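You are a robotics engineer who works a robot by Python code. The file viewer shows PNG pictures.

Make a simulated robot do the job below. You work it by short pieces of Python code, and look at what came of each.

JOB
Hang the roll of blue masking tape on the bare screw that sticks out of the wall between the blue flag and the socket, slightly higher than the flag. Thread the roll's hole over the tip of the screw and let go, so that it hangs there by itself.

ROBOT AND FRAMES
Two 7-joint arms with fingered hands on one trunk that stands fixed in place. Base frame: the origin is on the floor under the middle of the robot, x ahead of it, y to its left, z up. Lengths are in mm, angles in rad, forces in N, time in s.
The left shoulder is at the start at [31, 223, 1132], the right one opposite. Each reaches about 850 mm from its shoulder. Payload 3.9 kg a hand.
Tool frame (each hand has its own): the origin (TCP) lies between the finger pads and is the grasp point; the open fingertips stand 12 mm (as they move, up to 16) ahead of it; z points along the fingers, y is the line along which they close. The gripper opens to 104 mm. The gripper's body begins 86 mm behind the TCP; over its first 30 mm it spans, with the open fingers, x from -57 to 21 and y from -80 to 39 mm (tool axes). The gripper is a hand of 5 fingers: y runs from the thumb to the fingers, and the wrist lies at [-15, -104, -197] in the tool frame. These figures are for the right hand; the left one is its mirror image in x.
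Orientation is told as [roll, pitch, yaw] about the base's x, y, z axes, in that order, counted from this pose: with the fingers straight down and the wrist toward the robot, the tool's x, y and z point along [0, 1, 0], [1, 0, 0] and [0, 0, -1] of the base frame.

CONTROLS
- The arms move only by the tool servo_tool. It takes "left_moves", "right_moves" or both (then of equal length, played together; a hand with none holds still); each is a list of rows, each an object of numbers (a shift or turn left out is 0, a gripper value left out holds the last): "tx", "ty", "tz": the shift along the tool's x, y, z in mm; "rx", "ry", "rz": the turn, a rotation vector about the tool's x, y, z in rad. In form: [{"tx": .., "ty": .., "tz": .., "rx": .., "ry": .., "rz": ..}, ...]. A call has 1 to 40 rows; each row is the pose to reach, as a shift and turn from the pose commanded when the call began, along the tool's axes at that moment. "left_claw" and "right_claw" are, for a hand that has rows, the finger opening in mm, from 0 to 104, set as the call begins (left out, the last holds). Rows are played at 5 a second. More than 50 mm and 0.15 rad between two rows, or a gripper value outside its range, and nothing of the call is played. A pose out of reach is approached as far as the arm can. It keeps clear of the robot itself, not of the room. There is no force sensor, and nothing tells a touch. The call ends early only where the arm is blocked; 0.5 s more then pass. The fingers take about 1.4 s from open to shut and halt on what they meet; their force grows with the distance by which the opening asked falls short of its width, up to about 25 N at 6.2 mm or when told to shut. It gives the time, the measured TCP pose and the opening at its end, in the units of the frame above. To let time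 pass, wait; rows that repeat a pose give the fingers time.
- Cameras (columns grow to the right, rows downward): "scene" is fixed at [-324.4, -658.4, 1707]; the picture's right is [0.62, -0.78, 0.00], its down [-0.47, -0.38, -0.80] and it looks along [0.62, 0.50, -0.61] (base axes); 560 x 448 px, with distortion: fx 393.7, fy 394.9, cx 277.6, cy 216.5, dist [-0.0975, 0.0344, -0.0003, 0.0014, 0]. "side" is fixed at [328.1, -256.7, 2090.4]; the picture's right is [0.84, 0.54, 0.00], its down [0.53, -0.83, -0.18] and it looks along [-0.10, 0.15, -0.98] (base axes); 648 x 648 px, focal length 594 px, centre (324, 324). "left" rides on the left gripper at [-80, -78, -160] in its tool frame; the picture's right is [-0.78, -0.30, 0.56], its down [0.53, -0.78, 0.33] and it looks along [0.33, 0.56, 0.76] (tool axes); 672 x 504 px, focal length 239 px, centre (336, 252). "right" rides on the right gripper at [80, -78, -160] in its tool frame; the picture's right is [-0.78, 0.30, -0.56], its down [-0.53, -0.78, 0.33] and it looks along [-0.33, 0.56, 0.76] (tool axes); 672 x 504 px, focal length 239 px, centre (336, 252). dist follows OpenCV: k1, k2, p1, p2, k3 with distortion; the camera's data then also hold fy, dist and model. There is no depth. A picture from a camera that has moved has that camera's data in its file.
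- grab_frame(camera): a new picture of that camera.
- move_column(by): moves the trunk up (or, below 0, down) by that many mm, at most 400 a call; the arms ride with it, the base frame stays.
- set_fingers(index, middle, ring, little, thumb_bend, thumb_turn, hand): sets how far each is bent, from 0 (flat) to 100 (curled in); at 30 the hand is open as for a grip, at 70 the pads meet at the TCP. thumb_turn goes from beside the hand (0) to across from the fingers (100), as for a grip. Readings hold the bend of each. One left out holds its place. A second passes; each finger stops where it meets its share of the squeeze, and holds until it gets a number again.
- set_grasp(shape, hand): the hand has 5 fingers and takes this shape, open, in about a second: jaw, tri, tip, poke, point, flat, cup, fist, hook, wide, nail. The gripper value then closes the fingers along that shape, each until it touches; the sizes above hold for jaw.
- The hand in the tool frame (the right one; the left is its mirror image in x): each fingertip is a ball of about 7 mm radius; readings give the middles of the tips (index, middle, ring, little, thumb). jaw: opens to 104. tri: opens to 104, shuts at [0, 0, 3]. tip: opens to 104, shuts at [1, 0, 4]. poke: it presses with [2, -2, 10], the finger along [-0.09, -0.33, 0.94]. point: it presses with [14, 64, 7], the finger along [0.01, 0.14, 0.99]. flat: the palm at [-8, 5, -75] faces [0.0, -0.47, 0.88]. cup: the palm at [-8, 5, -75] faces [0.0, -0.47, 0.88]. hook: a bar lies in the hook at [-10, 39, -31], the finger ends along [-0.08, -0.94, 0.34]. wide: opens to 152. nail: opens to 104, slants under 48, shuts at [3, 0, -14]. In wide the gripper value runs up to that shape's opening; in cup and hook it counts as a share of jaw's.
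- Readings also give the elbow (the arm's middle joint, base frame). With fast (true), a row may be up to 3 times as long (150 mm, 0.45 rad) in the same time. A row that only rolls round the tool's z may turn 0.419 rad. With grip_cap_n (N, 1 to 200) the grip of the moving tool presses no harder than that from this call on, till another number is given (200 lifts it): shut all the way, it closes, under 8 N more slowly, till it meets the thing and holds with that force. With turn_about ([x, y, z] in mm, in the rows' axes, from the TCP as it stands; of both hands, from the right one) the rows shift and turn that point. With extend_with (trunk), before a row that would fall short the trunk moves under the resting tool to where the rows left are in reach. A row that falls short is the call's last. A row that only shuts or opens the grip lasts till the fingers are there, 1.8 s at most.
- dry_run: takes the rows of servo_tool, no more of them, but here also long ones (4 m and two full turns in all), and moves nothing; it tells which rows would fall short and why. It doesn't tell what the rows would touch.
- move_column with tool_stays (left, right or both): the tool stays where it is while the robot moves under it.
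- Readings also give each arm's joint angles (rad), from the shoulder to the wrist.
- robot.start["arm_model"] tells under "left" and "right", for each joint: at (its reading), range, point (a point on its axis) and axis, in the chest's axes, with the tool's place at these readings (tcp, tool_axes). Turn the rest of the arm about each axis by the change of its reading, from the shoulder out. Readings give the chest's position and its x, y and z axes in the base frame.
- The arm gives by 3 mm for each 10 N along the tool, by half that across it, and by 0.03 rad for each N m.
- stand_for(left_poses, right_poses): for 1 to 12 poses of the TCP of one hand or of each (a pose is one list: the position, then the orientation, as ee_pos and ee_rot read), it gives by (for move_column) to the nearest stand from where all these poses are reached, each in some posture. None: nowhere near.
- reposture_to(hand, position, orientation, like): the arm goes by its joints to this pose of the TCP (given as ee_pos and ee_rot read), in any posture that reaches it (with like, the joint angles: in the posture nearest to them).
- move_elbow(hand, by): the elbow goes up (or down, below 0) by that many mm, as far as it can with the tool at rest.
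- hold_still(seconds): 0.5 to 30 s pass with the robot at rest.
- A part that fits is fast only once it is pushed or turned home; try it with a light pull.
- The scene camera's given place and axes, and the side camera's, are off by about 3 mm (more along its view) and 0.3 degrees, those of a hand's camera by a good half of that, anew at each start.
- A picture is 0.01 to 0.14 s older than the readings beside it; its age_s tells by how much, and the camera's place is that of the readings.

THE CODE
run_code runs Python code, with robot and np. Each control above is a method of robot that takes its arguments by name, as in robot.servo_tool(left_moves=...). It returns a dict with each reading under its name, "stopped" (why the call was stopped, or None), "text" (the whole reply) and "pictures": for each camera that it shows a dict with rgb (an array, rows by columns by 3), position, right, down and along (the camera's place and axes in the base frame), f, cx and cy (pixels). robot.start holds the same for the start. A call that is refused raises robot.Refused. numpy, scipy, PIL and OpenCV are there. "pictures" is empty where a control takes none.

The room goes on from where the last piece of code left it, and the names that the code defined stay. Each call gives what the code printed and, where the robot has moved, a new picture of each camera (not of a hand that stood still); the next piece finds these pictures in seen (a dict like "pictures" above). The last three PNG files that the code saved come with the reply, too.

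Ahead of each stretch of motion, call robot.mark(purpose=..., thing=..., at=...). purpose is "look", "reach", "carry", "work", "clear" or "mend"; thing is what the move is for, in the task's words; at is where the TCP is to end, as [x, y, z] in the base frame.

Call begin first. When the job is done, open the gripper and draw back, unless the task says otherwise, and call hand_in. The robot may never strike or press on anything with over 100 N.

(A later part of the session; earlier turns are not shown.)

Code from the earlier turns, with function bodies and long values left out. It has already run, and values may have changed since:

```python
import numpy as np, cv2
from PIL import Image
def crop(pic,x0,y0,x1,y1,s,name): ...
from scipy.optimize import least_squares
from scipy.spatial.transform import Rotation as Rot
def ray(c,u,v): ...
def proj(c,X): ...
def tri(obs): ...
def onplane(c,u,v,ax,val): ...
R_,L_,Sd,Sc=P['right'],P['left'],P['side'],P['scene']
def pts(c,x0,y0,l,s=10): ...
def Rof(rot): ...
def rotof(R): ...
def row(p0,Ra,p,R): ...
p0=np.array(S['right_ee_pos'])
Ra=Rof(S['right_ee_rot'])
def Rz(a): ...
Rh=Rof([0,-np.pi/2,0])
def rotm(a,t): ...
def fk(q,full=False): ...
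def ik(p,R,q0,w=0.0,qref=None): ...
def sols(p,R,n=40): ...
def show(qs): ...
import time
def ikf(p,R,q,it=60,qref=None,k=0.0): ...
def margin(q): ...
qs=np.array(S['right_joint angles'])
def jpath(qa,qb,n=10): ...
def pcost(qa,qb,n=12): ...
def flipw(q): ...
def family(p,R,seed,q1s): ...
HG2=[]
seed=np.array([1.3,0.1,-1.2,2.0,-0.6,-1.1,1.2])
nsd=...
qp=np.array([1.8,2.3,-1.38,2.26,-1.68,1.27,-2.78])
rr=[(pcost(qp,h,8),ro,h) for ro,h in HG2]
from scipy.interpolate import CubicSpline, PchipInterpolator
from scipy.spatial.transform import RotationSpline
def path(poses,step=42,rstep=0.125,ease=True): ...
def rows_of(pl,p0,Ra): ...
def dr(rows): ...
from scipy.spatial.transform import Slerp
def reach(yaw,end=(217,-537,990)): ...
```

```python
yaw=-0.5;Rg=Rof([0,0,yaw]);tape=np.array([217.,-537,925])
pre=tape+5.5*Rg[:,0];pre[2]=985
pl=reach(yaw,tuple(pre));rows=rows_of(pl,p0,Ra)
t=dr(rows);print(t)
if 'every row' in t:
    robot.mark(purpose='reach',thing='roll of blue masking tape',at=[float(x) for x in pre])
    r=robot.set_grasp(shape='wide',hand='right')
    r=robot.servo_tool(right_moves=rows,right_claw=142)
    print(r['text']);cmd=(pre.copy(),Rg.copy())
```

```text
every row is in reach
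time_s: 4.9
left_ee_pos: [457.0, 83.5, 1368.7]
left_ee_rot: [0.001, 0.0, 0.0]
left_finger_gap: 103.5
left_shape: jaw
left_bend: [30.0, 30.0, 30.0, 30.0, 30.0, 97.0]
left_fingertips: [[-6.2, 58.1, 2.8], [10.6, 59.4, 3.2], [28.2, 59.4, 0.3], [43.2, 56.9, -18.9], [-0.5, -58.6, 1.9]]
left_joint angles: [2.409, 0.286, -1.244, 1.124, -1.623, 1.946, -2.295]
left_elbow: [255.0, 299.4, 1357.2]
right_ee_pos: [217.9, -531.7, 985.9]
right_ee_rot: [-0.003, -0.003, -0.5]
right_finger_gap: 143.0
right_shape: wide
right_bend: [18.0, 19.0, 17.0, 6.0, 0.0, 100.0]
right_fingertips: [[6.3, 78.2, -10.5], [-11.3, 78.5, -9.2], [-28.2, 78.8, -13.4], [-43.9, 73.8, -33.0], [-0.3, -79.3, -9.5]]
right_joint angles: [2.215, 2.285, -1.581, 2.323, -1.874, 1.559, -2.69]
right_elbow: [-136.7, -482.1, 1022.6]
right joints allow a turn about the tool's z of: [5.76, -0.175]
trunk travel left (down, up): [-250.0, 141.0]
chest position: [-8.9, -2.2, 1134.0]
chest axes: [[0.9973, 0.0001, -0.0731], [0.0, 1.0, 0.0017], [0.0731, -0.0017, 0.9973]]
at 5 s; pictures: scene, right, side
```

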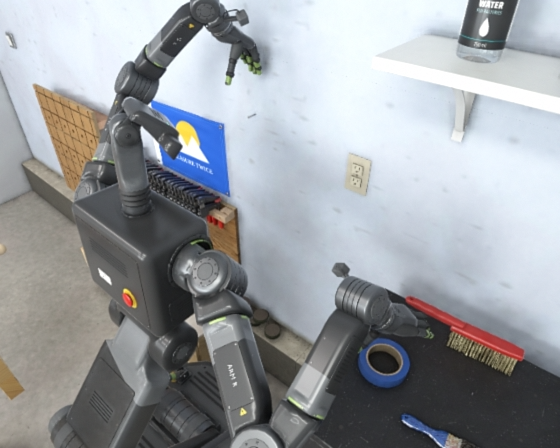

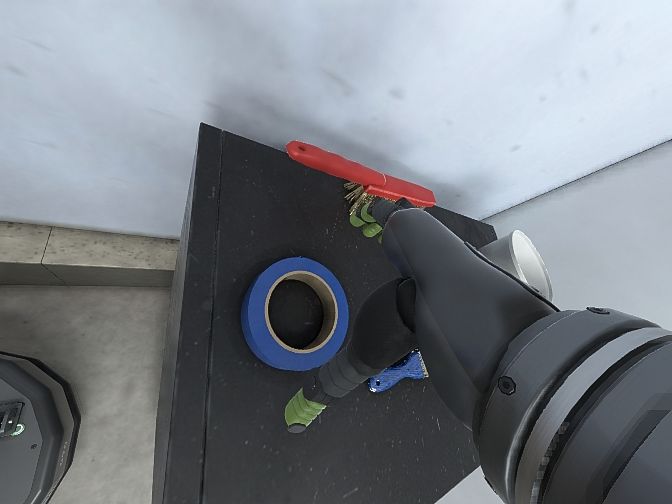

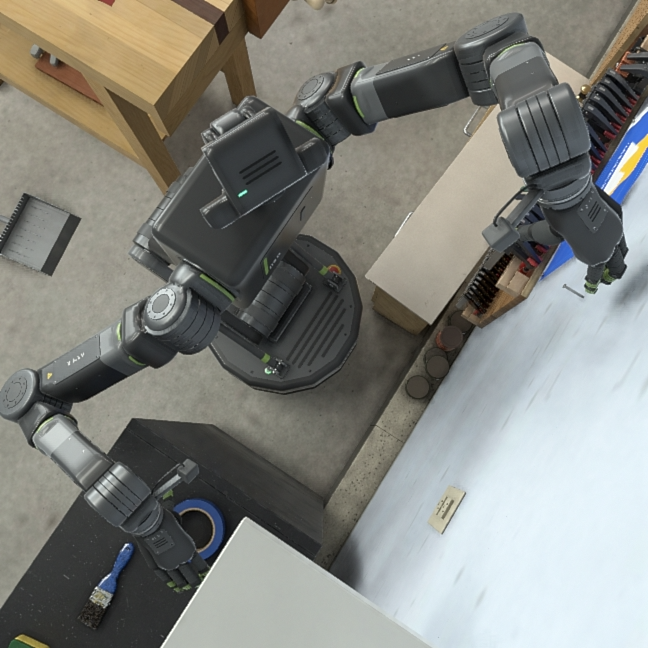

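```python
R1=seen['right']
crop(R1,230,245,360,380,8,'a.png')
def circ(c,r,n=180,R=np.eye(3)):
    a=np.linspace(0,2*np.pi,n,endpoint=False);return np.array(c)+(R@np.c_[r*np.cos(a),r*np.sin(a),0*a].T).T
from scipy.ndimage import map_coordinates
def blue(img):
    f=img.astype(float);return f[...,2]-f[...,0]
def core_edge(cam,c,R=np.eye(3),r0=41.3,n=90,span=5):
    B=blue(cam['rgb']);out=[]
    for a in np.linspace(0,2*np.pi,n,endpoint=False):
        rr=np.linspace(r0-span,r0+span,51);X=np.array(c)+np.outer(rr,R@[np.cos(a),np.sin(a),0]);uv=proj(cam,X)
        b=map_coordinates(B,[uv[:,1]-.5,uv[:,0]-.5],order=1)
        hi=b[-6:].mean();lo=b.min()
        if hi>35 and lo<-10:
            k=np.argmin(b);m=(hi+lo)/2;j=k+np.argmax(b[k:]>m)
            if j>0: f=(m-b[j-1])/(b[j]-b[j-1]);out.append(uv[j-1]+f*(uv[j]-uv[j-1]))
    return np.array(out)
E=[(c,core_edge(c,[217,-537,925])) for c in (R1,R_,Sc,Sd)];print([len(e) for c,e in E])
def resid(p,E):
    return np.concatenate([[np.linalg.norm(onplane(c,u,v,2,p[2])[:2]-p[:2])-p[3] for u,v in e] for c,e in E])
for sel in ([0,1],[0,2],[0,1,2,3]):
    f=least_squares(resid,[217,-537,925,41.3],args=([E[i] for i in sel],),loss='soft_l1');print(sel,f.x,f.fun.std())
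f=least_squares(lambda p:resid(np.r_[p,41.3],E[:1]),[217,-537,925],loss='soft_l1');print(f.x,f.fun.std())
def overlay(cam,curves,box,s,name):
    x0,y0,x1,y1=box;im=np.array(Image.fromarray(cam['rgb'][y0:y1,x0:x1]).resize(((x1-x0)*s,(y1-y0)*s),Image.BICUBIC))
    for X,col in curves:
        for u,v in proj(cam,X): cv2.circle(im,(int((u-x0)*s),int((v-y0)*s)),1,col,-1)
    Image.fromarray(im).save(name)
c=f.x
overlay(R1,[(circ(c,41.3),(255,0,0)),(circ(c,56.3),(255,0,0)),(circ(c-[0,0,24],56.3),(0,255,0)),(circ(c-[0,0,24],37),(0,255,0))],(230,245,360,380),8,'a.png')
```

```text
[90, 90, 52, 65]
[0, 1] [ 216.985 -538.748  922.322   41.558] 0.4647716637242018
[0, 2] [ 216.175 -536.496  926.856   40.84 ] 0.8586948663389373
[0, 1, 2, 3] [ 217.006 -537.986  923.825   41.579] 1.0677015778019812
[ 217.087 -538.614  923.67 ] 0.07162621425097787
at 5 s; pictures: a.png
```

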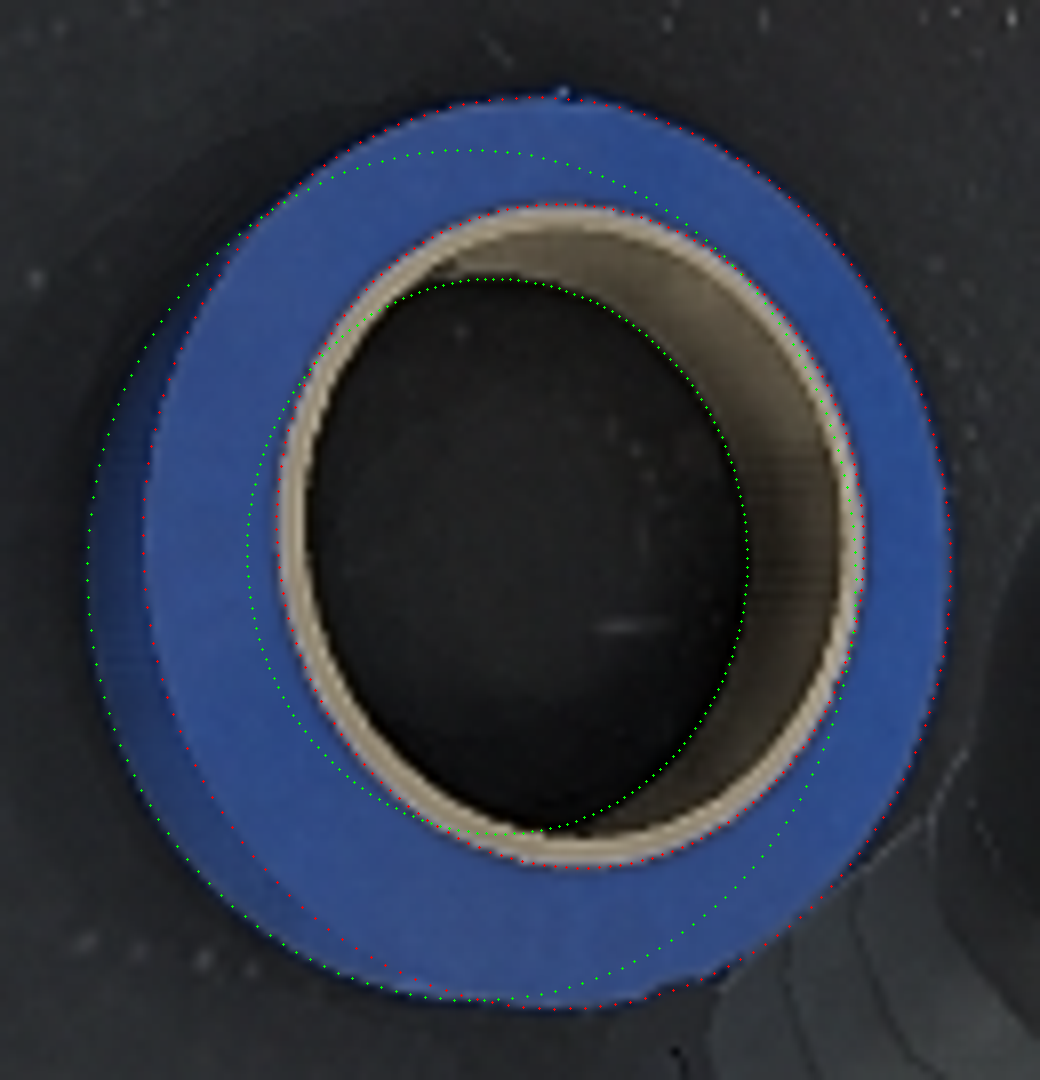

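```python
tape=np.array([217.,-538.4,923.7])
def cur(r): return np.array(r['right_ee_pos']),Rof(r['right_ee_rot'])
def brief(r): print({k:r[k] for k in r if k.startswith('right') or k in('stopped','time_s','left_ee_pos')})
g=tape+5.5*Rg[:,0];g[2]=911.5
pc,Rc=cur(r)
rows=[row(pc,Rc,pc+(g-pc)*np.array([a,a,b]),Rg) for a,b in ((0.6,0.25),(1,0.6),(1,0.87),(1,1))]
t=dr(rows);print(t)
if 'every row' in t:
    robot.mark(purpose='reach',thing='roll of blue masking tape',at=[float(x) for x in g])
    r=robot.servo_tool(right_moves=rows);brief(r)
    if r['stopped'] is None and np.linalg.norm(cur(r)[0]-g)<3:
        r=robot.servo_tool(right_moves=[{}],right_claw=99);brief(r)
```

```text
every row is in reach
{'stopped': None, 'time_s': 6.1, 'left_ee_pos': [457.0, 83.6, 1368.7], 'right_ee_pos': [221.4, -532.8, 911.7], 'right_ee_rot': [0.0, 0.001, -0.5], 'right_finger_gap': 143.0, 'right_shape': 'wide', 'right_bend': [18.0, 19.0, 17.0, 6.0, 0.0, 100.0], 'right_fingertips': [[6.3, 78.2, -10.5], [-11.3, 78.5, -9.2], [-28.2, 78.8, -13.4], [-43.9, 73.8, -33.0], [-0.3, -79.3, -9.5]], 'right_joint angles': [2.122, 2.384, -1.812, 2.327, -2.039, 1.29, -2.69], 'right_elbow': [-166.2, -461.1, 1022.8], "right joints allow a turn about the tool's z of": [6.283, -0.175]}
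{'stopped': None, 'time_s': 7.9, 'left_ee_pos': [456.9, 83.5, 1368.8], 'right_ee_pos': [220.7, -533.0, 913.3], 'right_ee_rot': [0.0, -0.001, -0.5], 'right_finger_gap': 99.9, 'right_shape': 'wide', 'right_bend': [33.0, 32.0, 32.0, 32.0, 32.0, 97.0], 'right_fingertips': [[5.5, 55.0, 3.5], [-10.8, 55.7, 4.2], [-27.1, 56.7, 0.4], [-42.4, 55.9, -18.4], [-0.4, -56.8, 2.0]], 'right_joint angles': [2.124, 2.384, -1.81, 2.328, -2.039, 1.29, -2.69], 'right_elbow': [-166.2, -461.1, 1022.8], "right joints allow a turn about the tool's z of": [6.283, -0.175]}
at 8 s; pictures: scene, right, side
```

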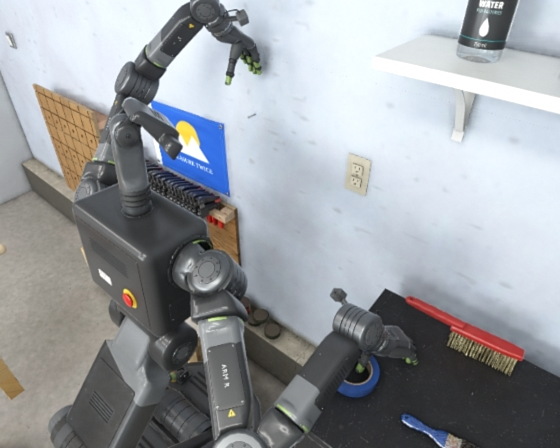

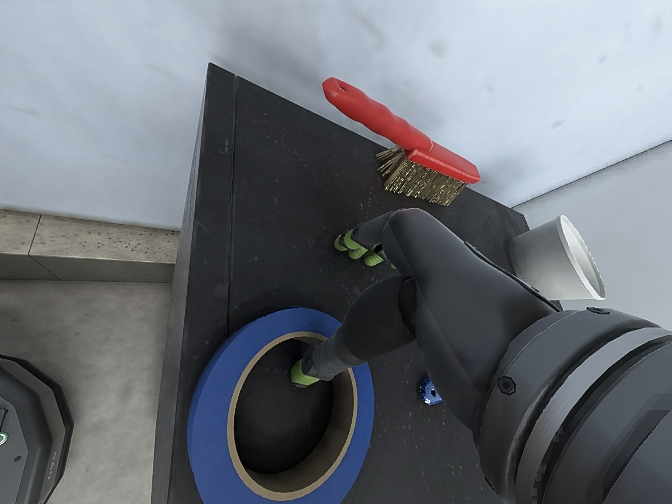

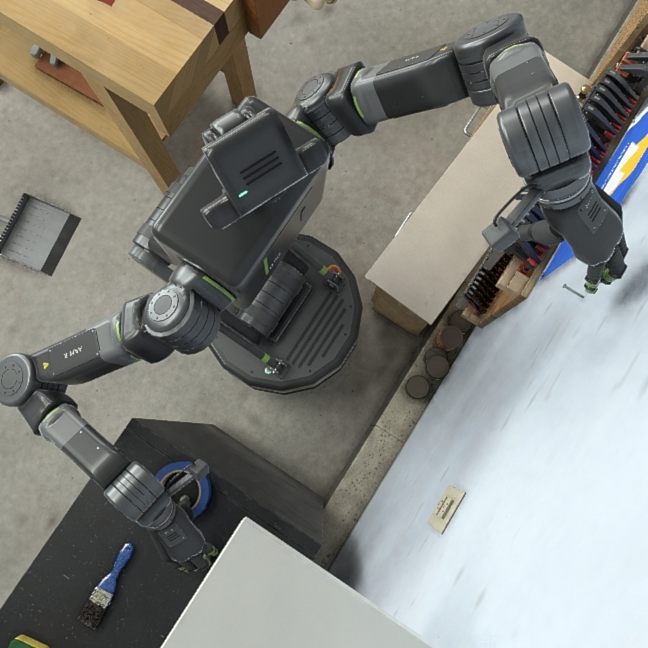

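```python
R2=seen['right'];Sc2=seen['scene'];Sd2=seen['side']
crop(R2,170,210,420,504,4,'a.png')
crop(Sc2,320,300,430,410,9,'b.png')
crop(Sd2,130,430,250,590,6,'c.png')
Q=np.array([onplane(R2,u,v,2,923.7) for u,v in [(227,430),(300,331),(358,400),(280,501),(240,372),(337,472)]])
f=least_squares(lambda p:np.hypot(Q[:,0]-p[0],Q[:,1]-p[1])-p[2],[160,-500,40]);print(f.x,f.fun)
pc,Rc=cur(r);print('tool',Rc.T@(np.r_[f.x[:2],923.7]-pc))
print(onplane(R2,210,63,2,900),onplane(R2,178,300,2,900),onplane(R2,168,480,2,900))
```

```text
[ 155.903 -496.692   41.958] [-0.504 -0.327 -0.388 -0.623  0.914  0.928]
tool [  0.798 -74.261 -10.474]
[ 437.767 -435.168  900.   ] [ 222.699 -430.097  900.   ] [ 134.991 -433.901  900.   ]
at 8 s; pictures: a.png, b.png, c.png
```

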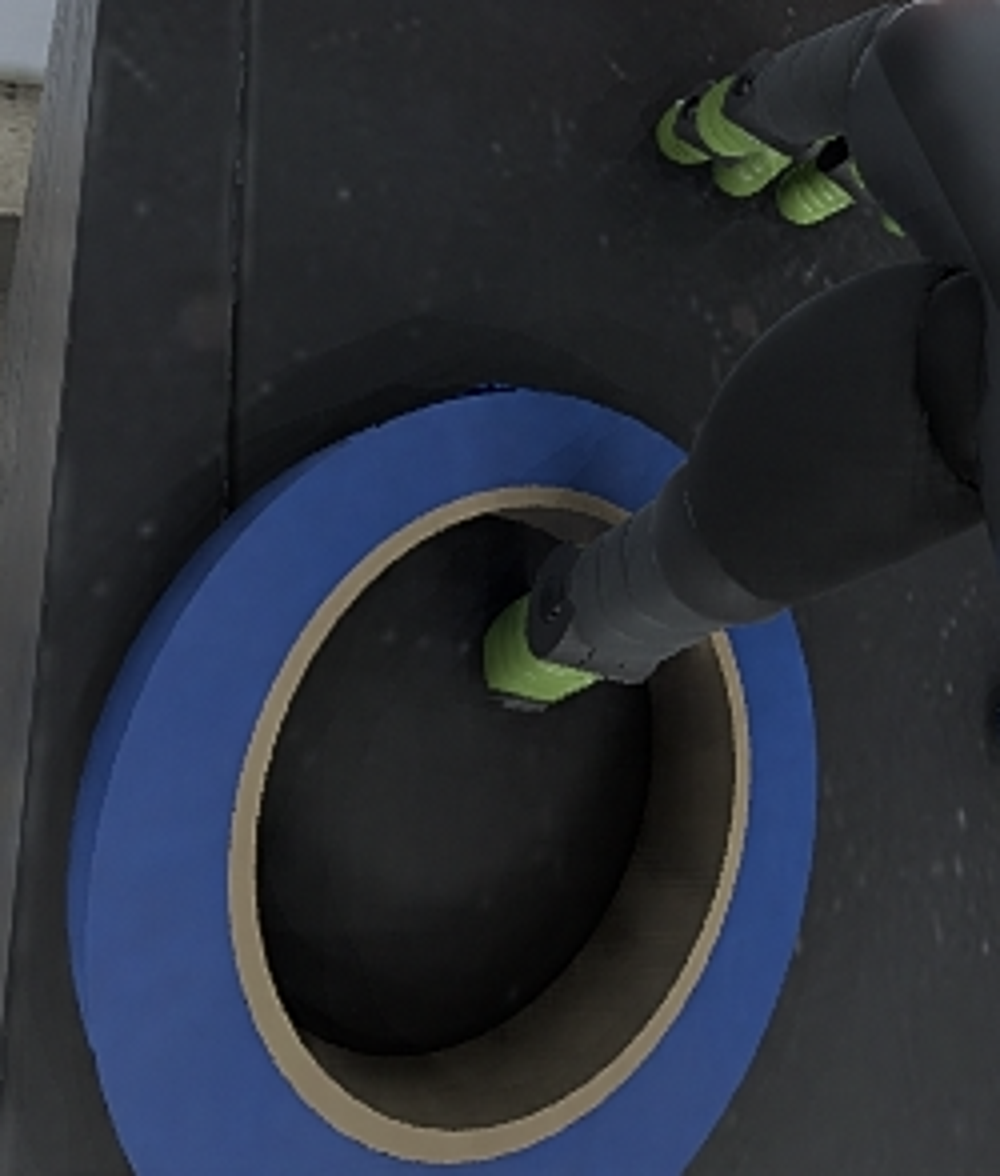

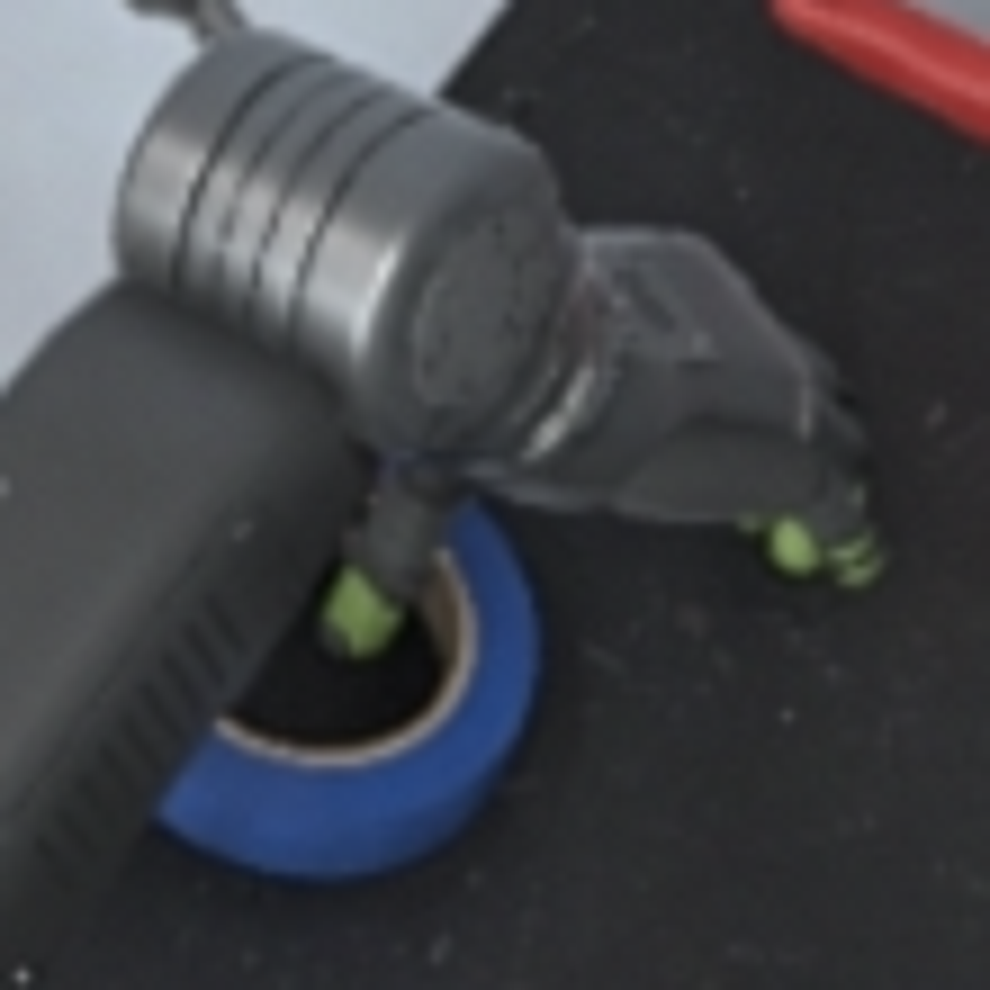

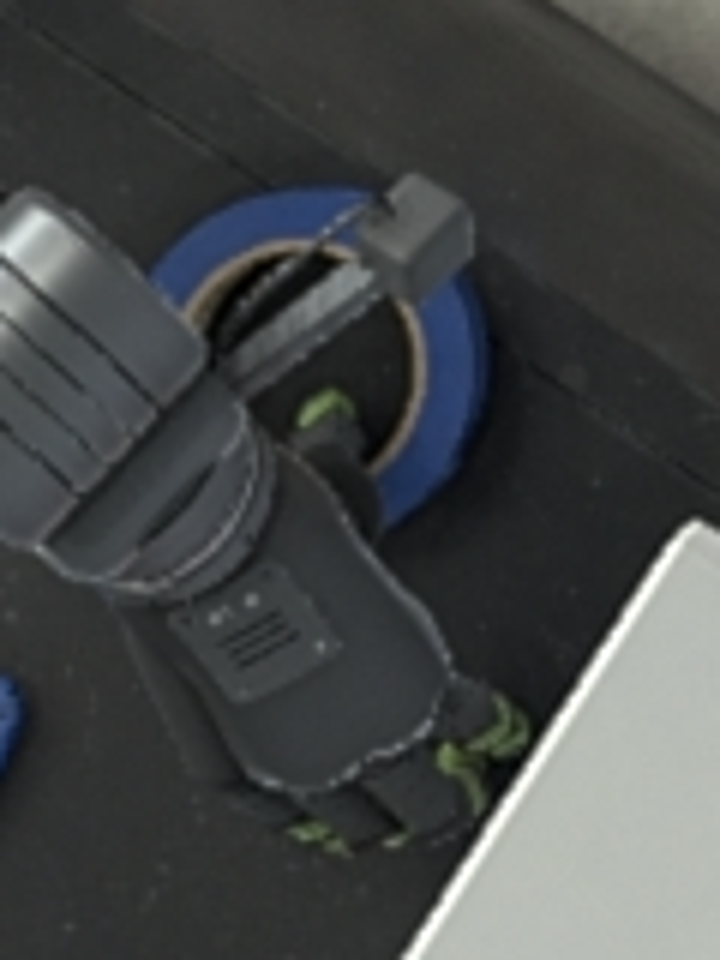

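```python
def fit_ring(cam,c0,R0_=np.eye(3),free_tilt=True,span=5):
    c=np.array(c0,float);R=R0_.copy()
    for it in range(3):
        e=core_edge(cam,c,R,n=120,span=span)
        D=np.array([ray(cam,u,v)[1] for u,v in e]);o=np.array(cam['position'],float)
        def res(p):
            Rr=R@Rot.from_rotvec([p[3],p[4],0]).as_matrix() if free_tilt else R
            n=Rr[:,2];X=o+D*(((p[:3]-o)@n)/(D@n))[:,None]
            return np.linalg.norm(X-p[:3],axis=1)-41.3
        f=least_squares(res,np.r_[c,0,0],loss='soft_l1',f_scale=0.2)
        c=f.x[:3]
        if free_tilt: R=R@Rot.from_rotvec([f.x[3],f.x[4],0]).as_matrix()
    return c,R,len(e),np.median(np.abs(f.fun))
for ft in (False,True):
    c,R,n,e=fit_ring(R2,[156,-497,923.7],free_tilt=ft);print(c,R[:,2],n,e,'tool',Rc.T@(c-pc))
c,R,n,e=fit_ring(R2,[156,-497,923.7],free_tilt=False);tape=c.copy()
tips=[pc+Rc@np.array(t) for t in r['right_fingertips']]
overlay(R2,[(circ(c,41.3),(255,0,0)),(circ(c,56.3),(255,0,0)),(circ(c-[0,0,24],56.3),(0,255,0)),(circ(c-[0,0,24],37),(0,255,0))]+[(circ(t,7,30),(255,255,0)) for t in tips],(170,210,420,504),4,'a.png')
```

```text
[ 155.959 -496.547  923.757] [0. 0. 1.] 91 0.040213708427820904 tool [  0.952 -74.281 -10.531]
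[ 155.933 -496.533  923.761] [-0.003  0.002  1.   ] 91 0.020660157654695865 tool [  0.952 -74.311 -10.536]
at 8 s; pictures: a.png
```

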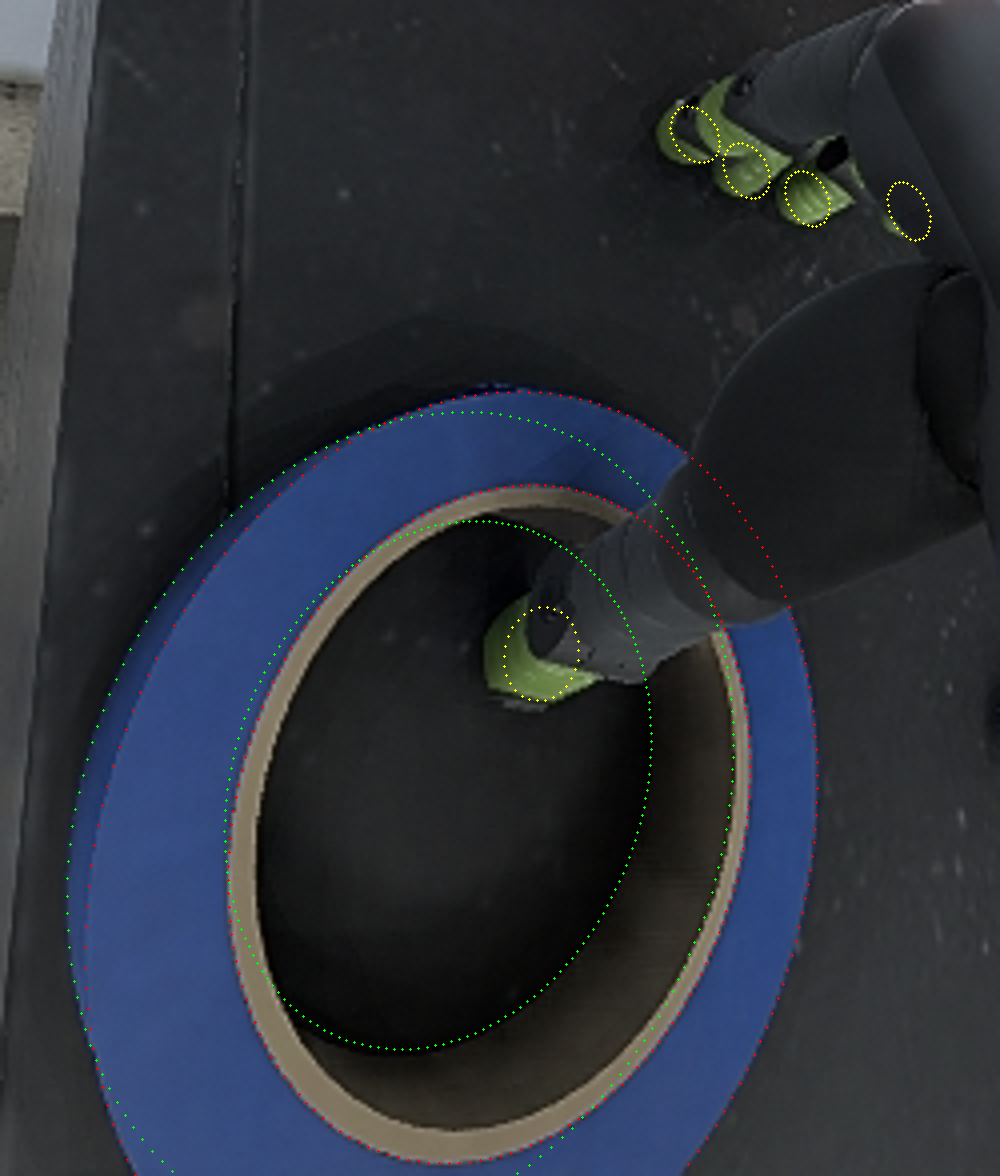

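```python
rows=[dict(tx=-1,ty=-8,tz=-5),dict(tx=-2.4,ty=-21,tz=-6.6),dict(tx=-3,ty=-27.8,tz=-6.6)]
t=dr(rows);print(t)
if 'every row' in t:
    g=np.array([221.4,-532.8,911.7])+Rg@[-3,-27.8,-6.6]
    robot.mark(purpose='mend',thing='roll of blue masking tape',at=[float(x) for x in g])
    r=robot.servo_tool(right_moves=rows,right_claw=64);brief(r)
    pc,Rc=cur(r);print(Rc.T@(tape-pc))
```

```text
every row is in reach
{'stopped': None, 'time_s': 9.0, 'left_ee_pos': [456.5, 83.4, 1368.4], 'right_ee_pos': [193.7, -522.2, 919.2], 'right_ee_rot': [0.0, -0.001, -0.5], 'right_finger_gap': 57.5, 'right_shape': 'wide', 'right_bend': [48.0, 46.0, 45.0, 45.0, 48.0, 100.0], 'right_fingertips': [[5.3, 35.8, 3.9], [-9.4, 37.4, 3.8], [-26.7, 40.4, -0.4], [-43.0, 40.6, -12.5], [0.1, -33.3, 2.5]], 'right_joint angles': [1.939, 2.454, -1.71, 2.389, -1.972, 1.185, -2.676], 'right_elbow': [-195.3, -448.5, 1060.4], "right joints allow a turn about the tool's z of": [6.283, -0.175]}
[  4.418 -45.415  -4.602]
at 9 s; pictures: scene, right, side
```

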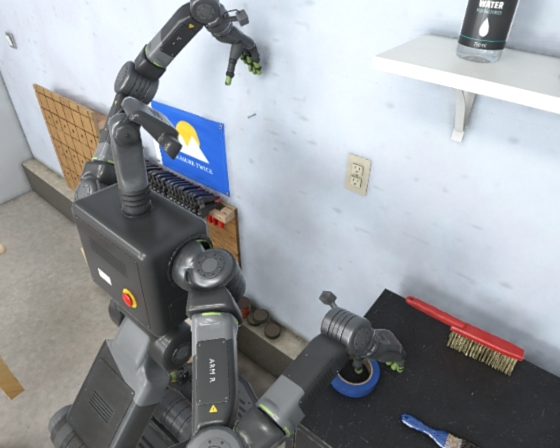

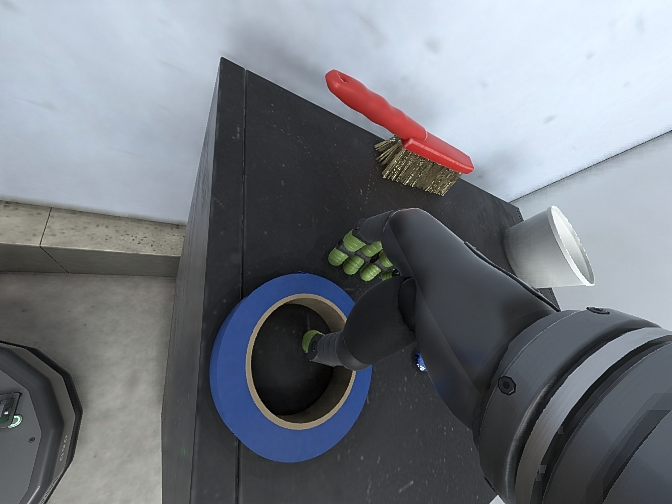

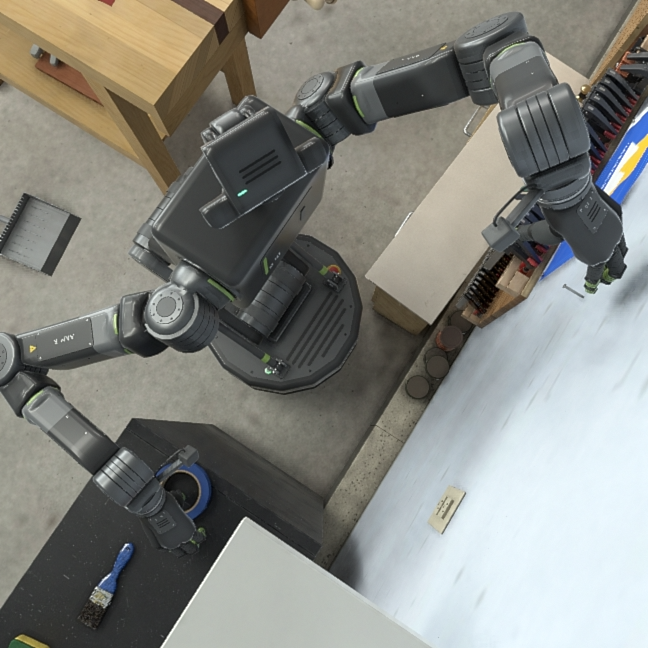

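```python
robot.mark(purpose='reach',thing='roll of blue masking tape',at=[193.7,-522.2,916.0])
r=robot.servo_tool(right_moves=[dict(tz=3.2)]*5,right_claw=0,grip_cap_n=18);brief(r)
pc,Rc=cur(r)
R3=robot.grab_frame(camera='right')['pictures']['right']
c,R,n,e=fit_ring(R3,tape);print(c,R[:,2],n,e,'tool',Rc.T@(c-pc))
tips=[pc+Rc@np.array(t) for t in r['right_fingertips']]
overlay(R3,[(circ(c,41.3,R=R),(255,0,0)),(circ(c,56.3,R=R),(255,0,0))]+[(circ(t,7,30),(255,255,0)) for t in tips],(190,220,420,480),4,'a.png')
```

```text
{'stopped': None, 'time_s': 10.6, 'left_ee_pos': [456.9, 83.5, 1368.8], 'right_ee_pos': [194.6, -522.7, 916.9], 'right_ee_rot': [0.0, -0.001, -0.5], 'right_finger_gap': 25.8, 'right_shape': 'wide', 'right_bend': [61.0, 62.0, 61.0, 60.0, 59.0, 100.0], 'right_fingertips': [[5.5, 18.9, 3.3], [-11.2, 18.7, 4.0], [-26.7, 19.5, -0.8], [-42.5, 22.5, -11.7], [0.1, -21.5, 2.5]], 'right_joint angles': [1.913, 2.454, -1.721, 2.388, -1.983, 1.152, -2.665], 'right_elbow': [-204.1, -447.1, 1067.6], "right joints allow a turn about the tool's z of": [6.283, -0.175]}
[ 154.979 -497.803  922.702] [-0.002  0.003  1.   ] 104 0.023534677723120012 tool [  2.854 -46.701  -5.849]
at 11 s; pictures: scene, right, side, a.png
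```

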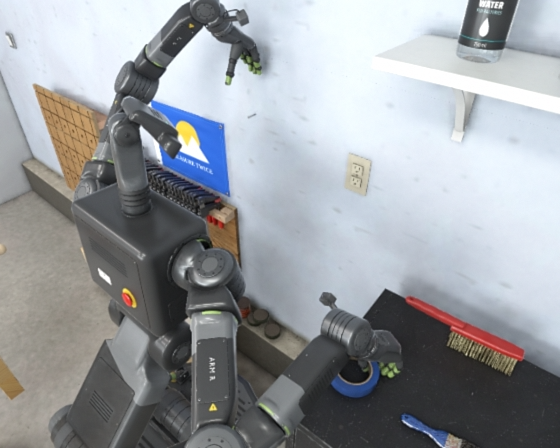

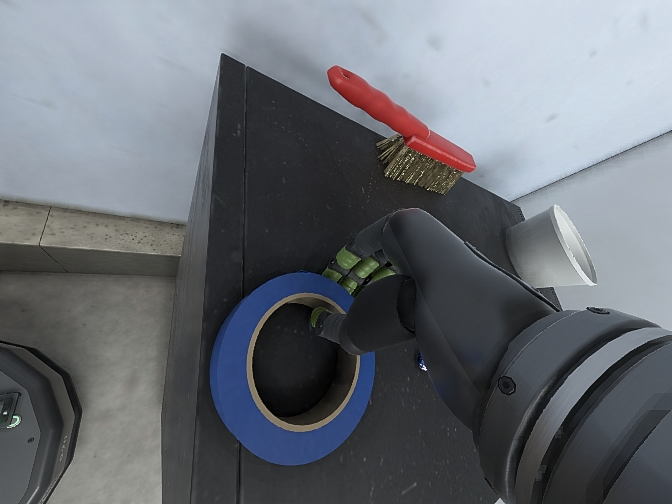

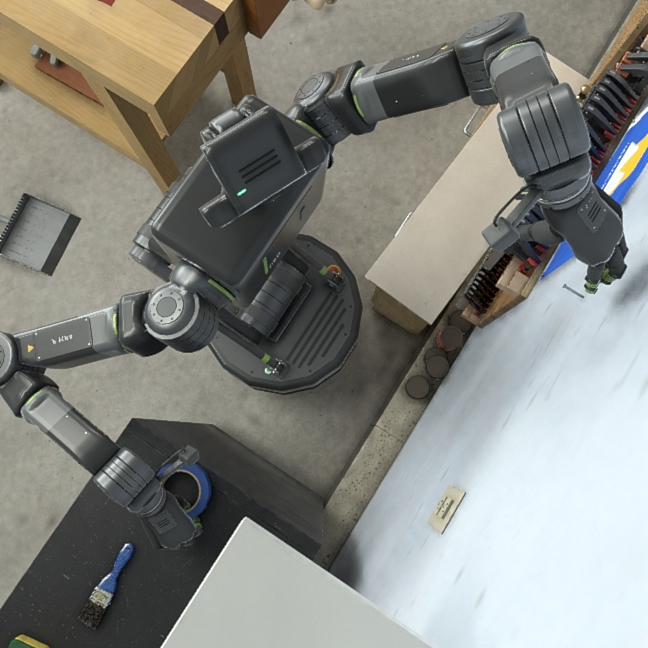

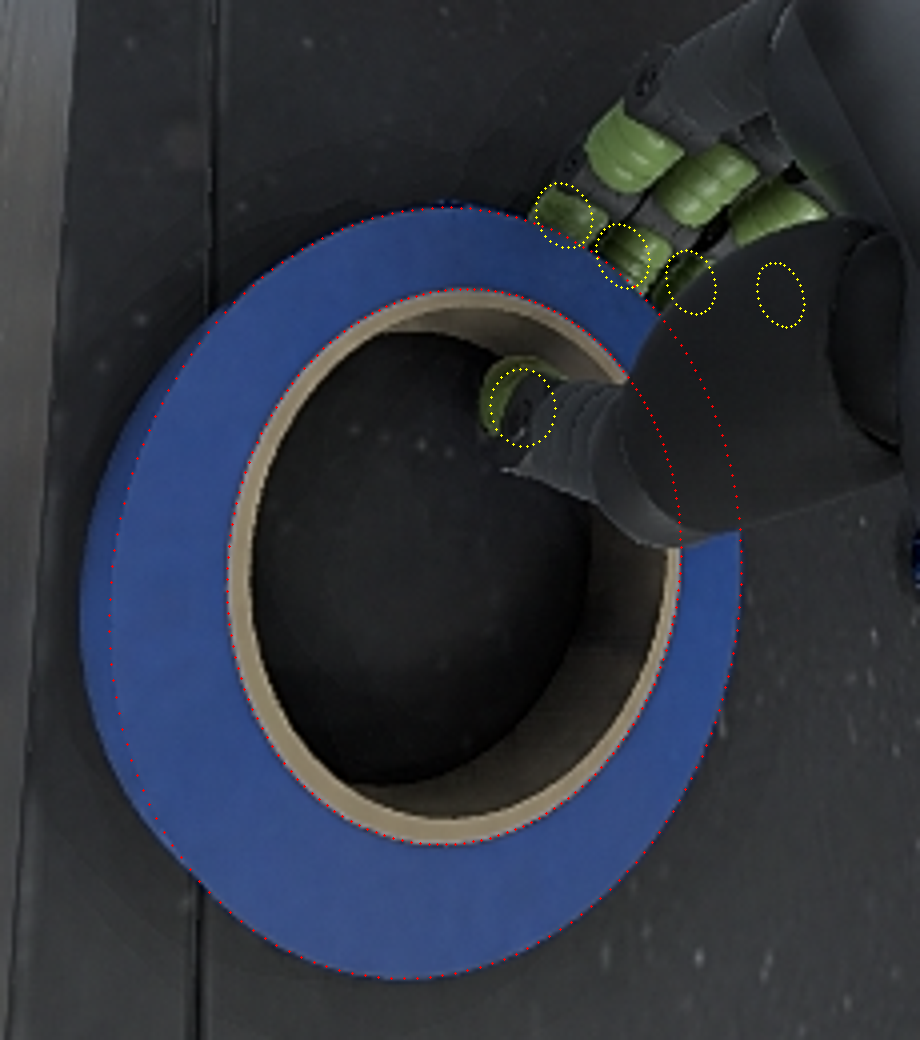

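```python
time.sleep(0.5)
rr=robot.grab_frame(camera='right');print(rr['text'])
R3=rr['pictures']['right']
c,R,n,e=fit_ring(R3,tape);print(c,R[:,2],n,e,'tool',Rc.T@(c-pc))
crop(R3,280,230,400,370,8,'a.png')
```

```text
taken
[ 154.677 -497.615  922.773] [-0.004  0.003  1.   ] 104 0.02217107516478123 tool [  2.874 -47.057  -5.92 ]
at 11 s; pictures: a.png
```

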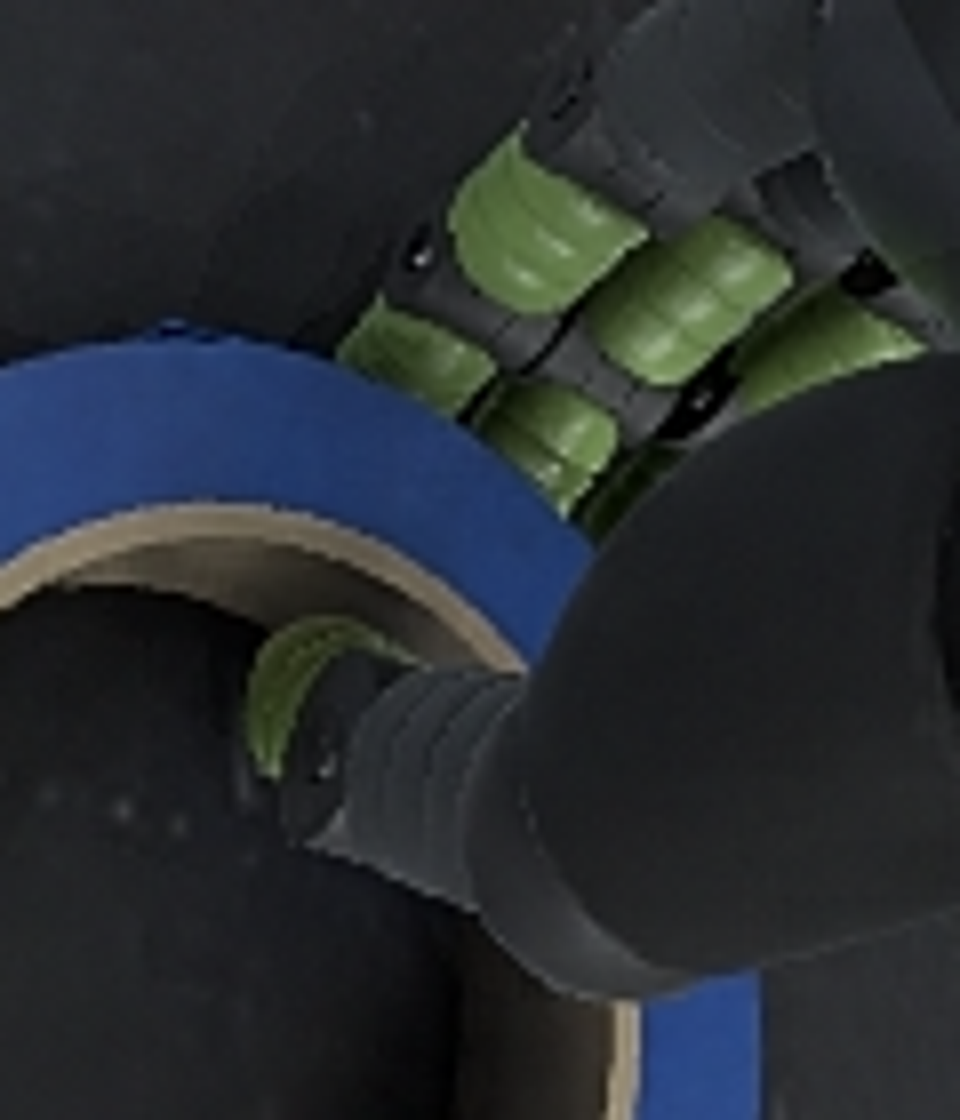

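```python
d=robot.dry_run(right_moves=[{}]);T=np.array(d['right fingertips at the last pose, as now bent (base frame)'])
print((T-pc)@Rc); print(np.linalg.norm(T[:,:2]-c[:2],axis=1),T[:,2])
def sph(t,rad,cam):
    d=t-cam['position'];d/=np.linalg.norm(d);a=np.cross(d,[0,0,1]);a/=np.linalg.norm(a);return circ(t,rad,60,np.c_[a,np.cross(d,a),d])
th=pc+Rc@[0.1,-21.5,2.5]
overlay(R3,[(circ(c-[0,0,8.4],37,360),(0,255,255)),(circ(c-[0,0,24],37,360),(0,255,0)),(sph(th,7,R3),(255,255,0)),(np.array([pc+Rc@[0,y,2.5] for y in np.arange(-21.5,-10,1)]),(255,0,0))],(280,230,400,370),8,'a.png')
```

```text
[[  5.844  15.49    4.915]
 [-10.838  12.069   4.912]
 [-27.358  13.122   0.913]
 [-42.919  15.937 -11.084]
 [  0.635 -16.988   3.883]]
[62.628 60.706 67.352 77.875 30.162] [912. 912. 916. 928. 913.]
at 11 s; pictures: scene, side, a.png
```

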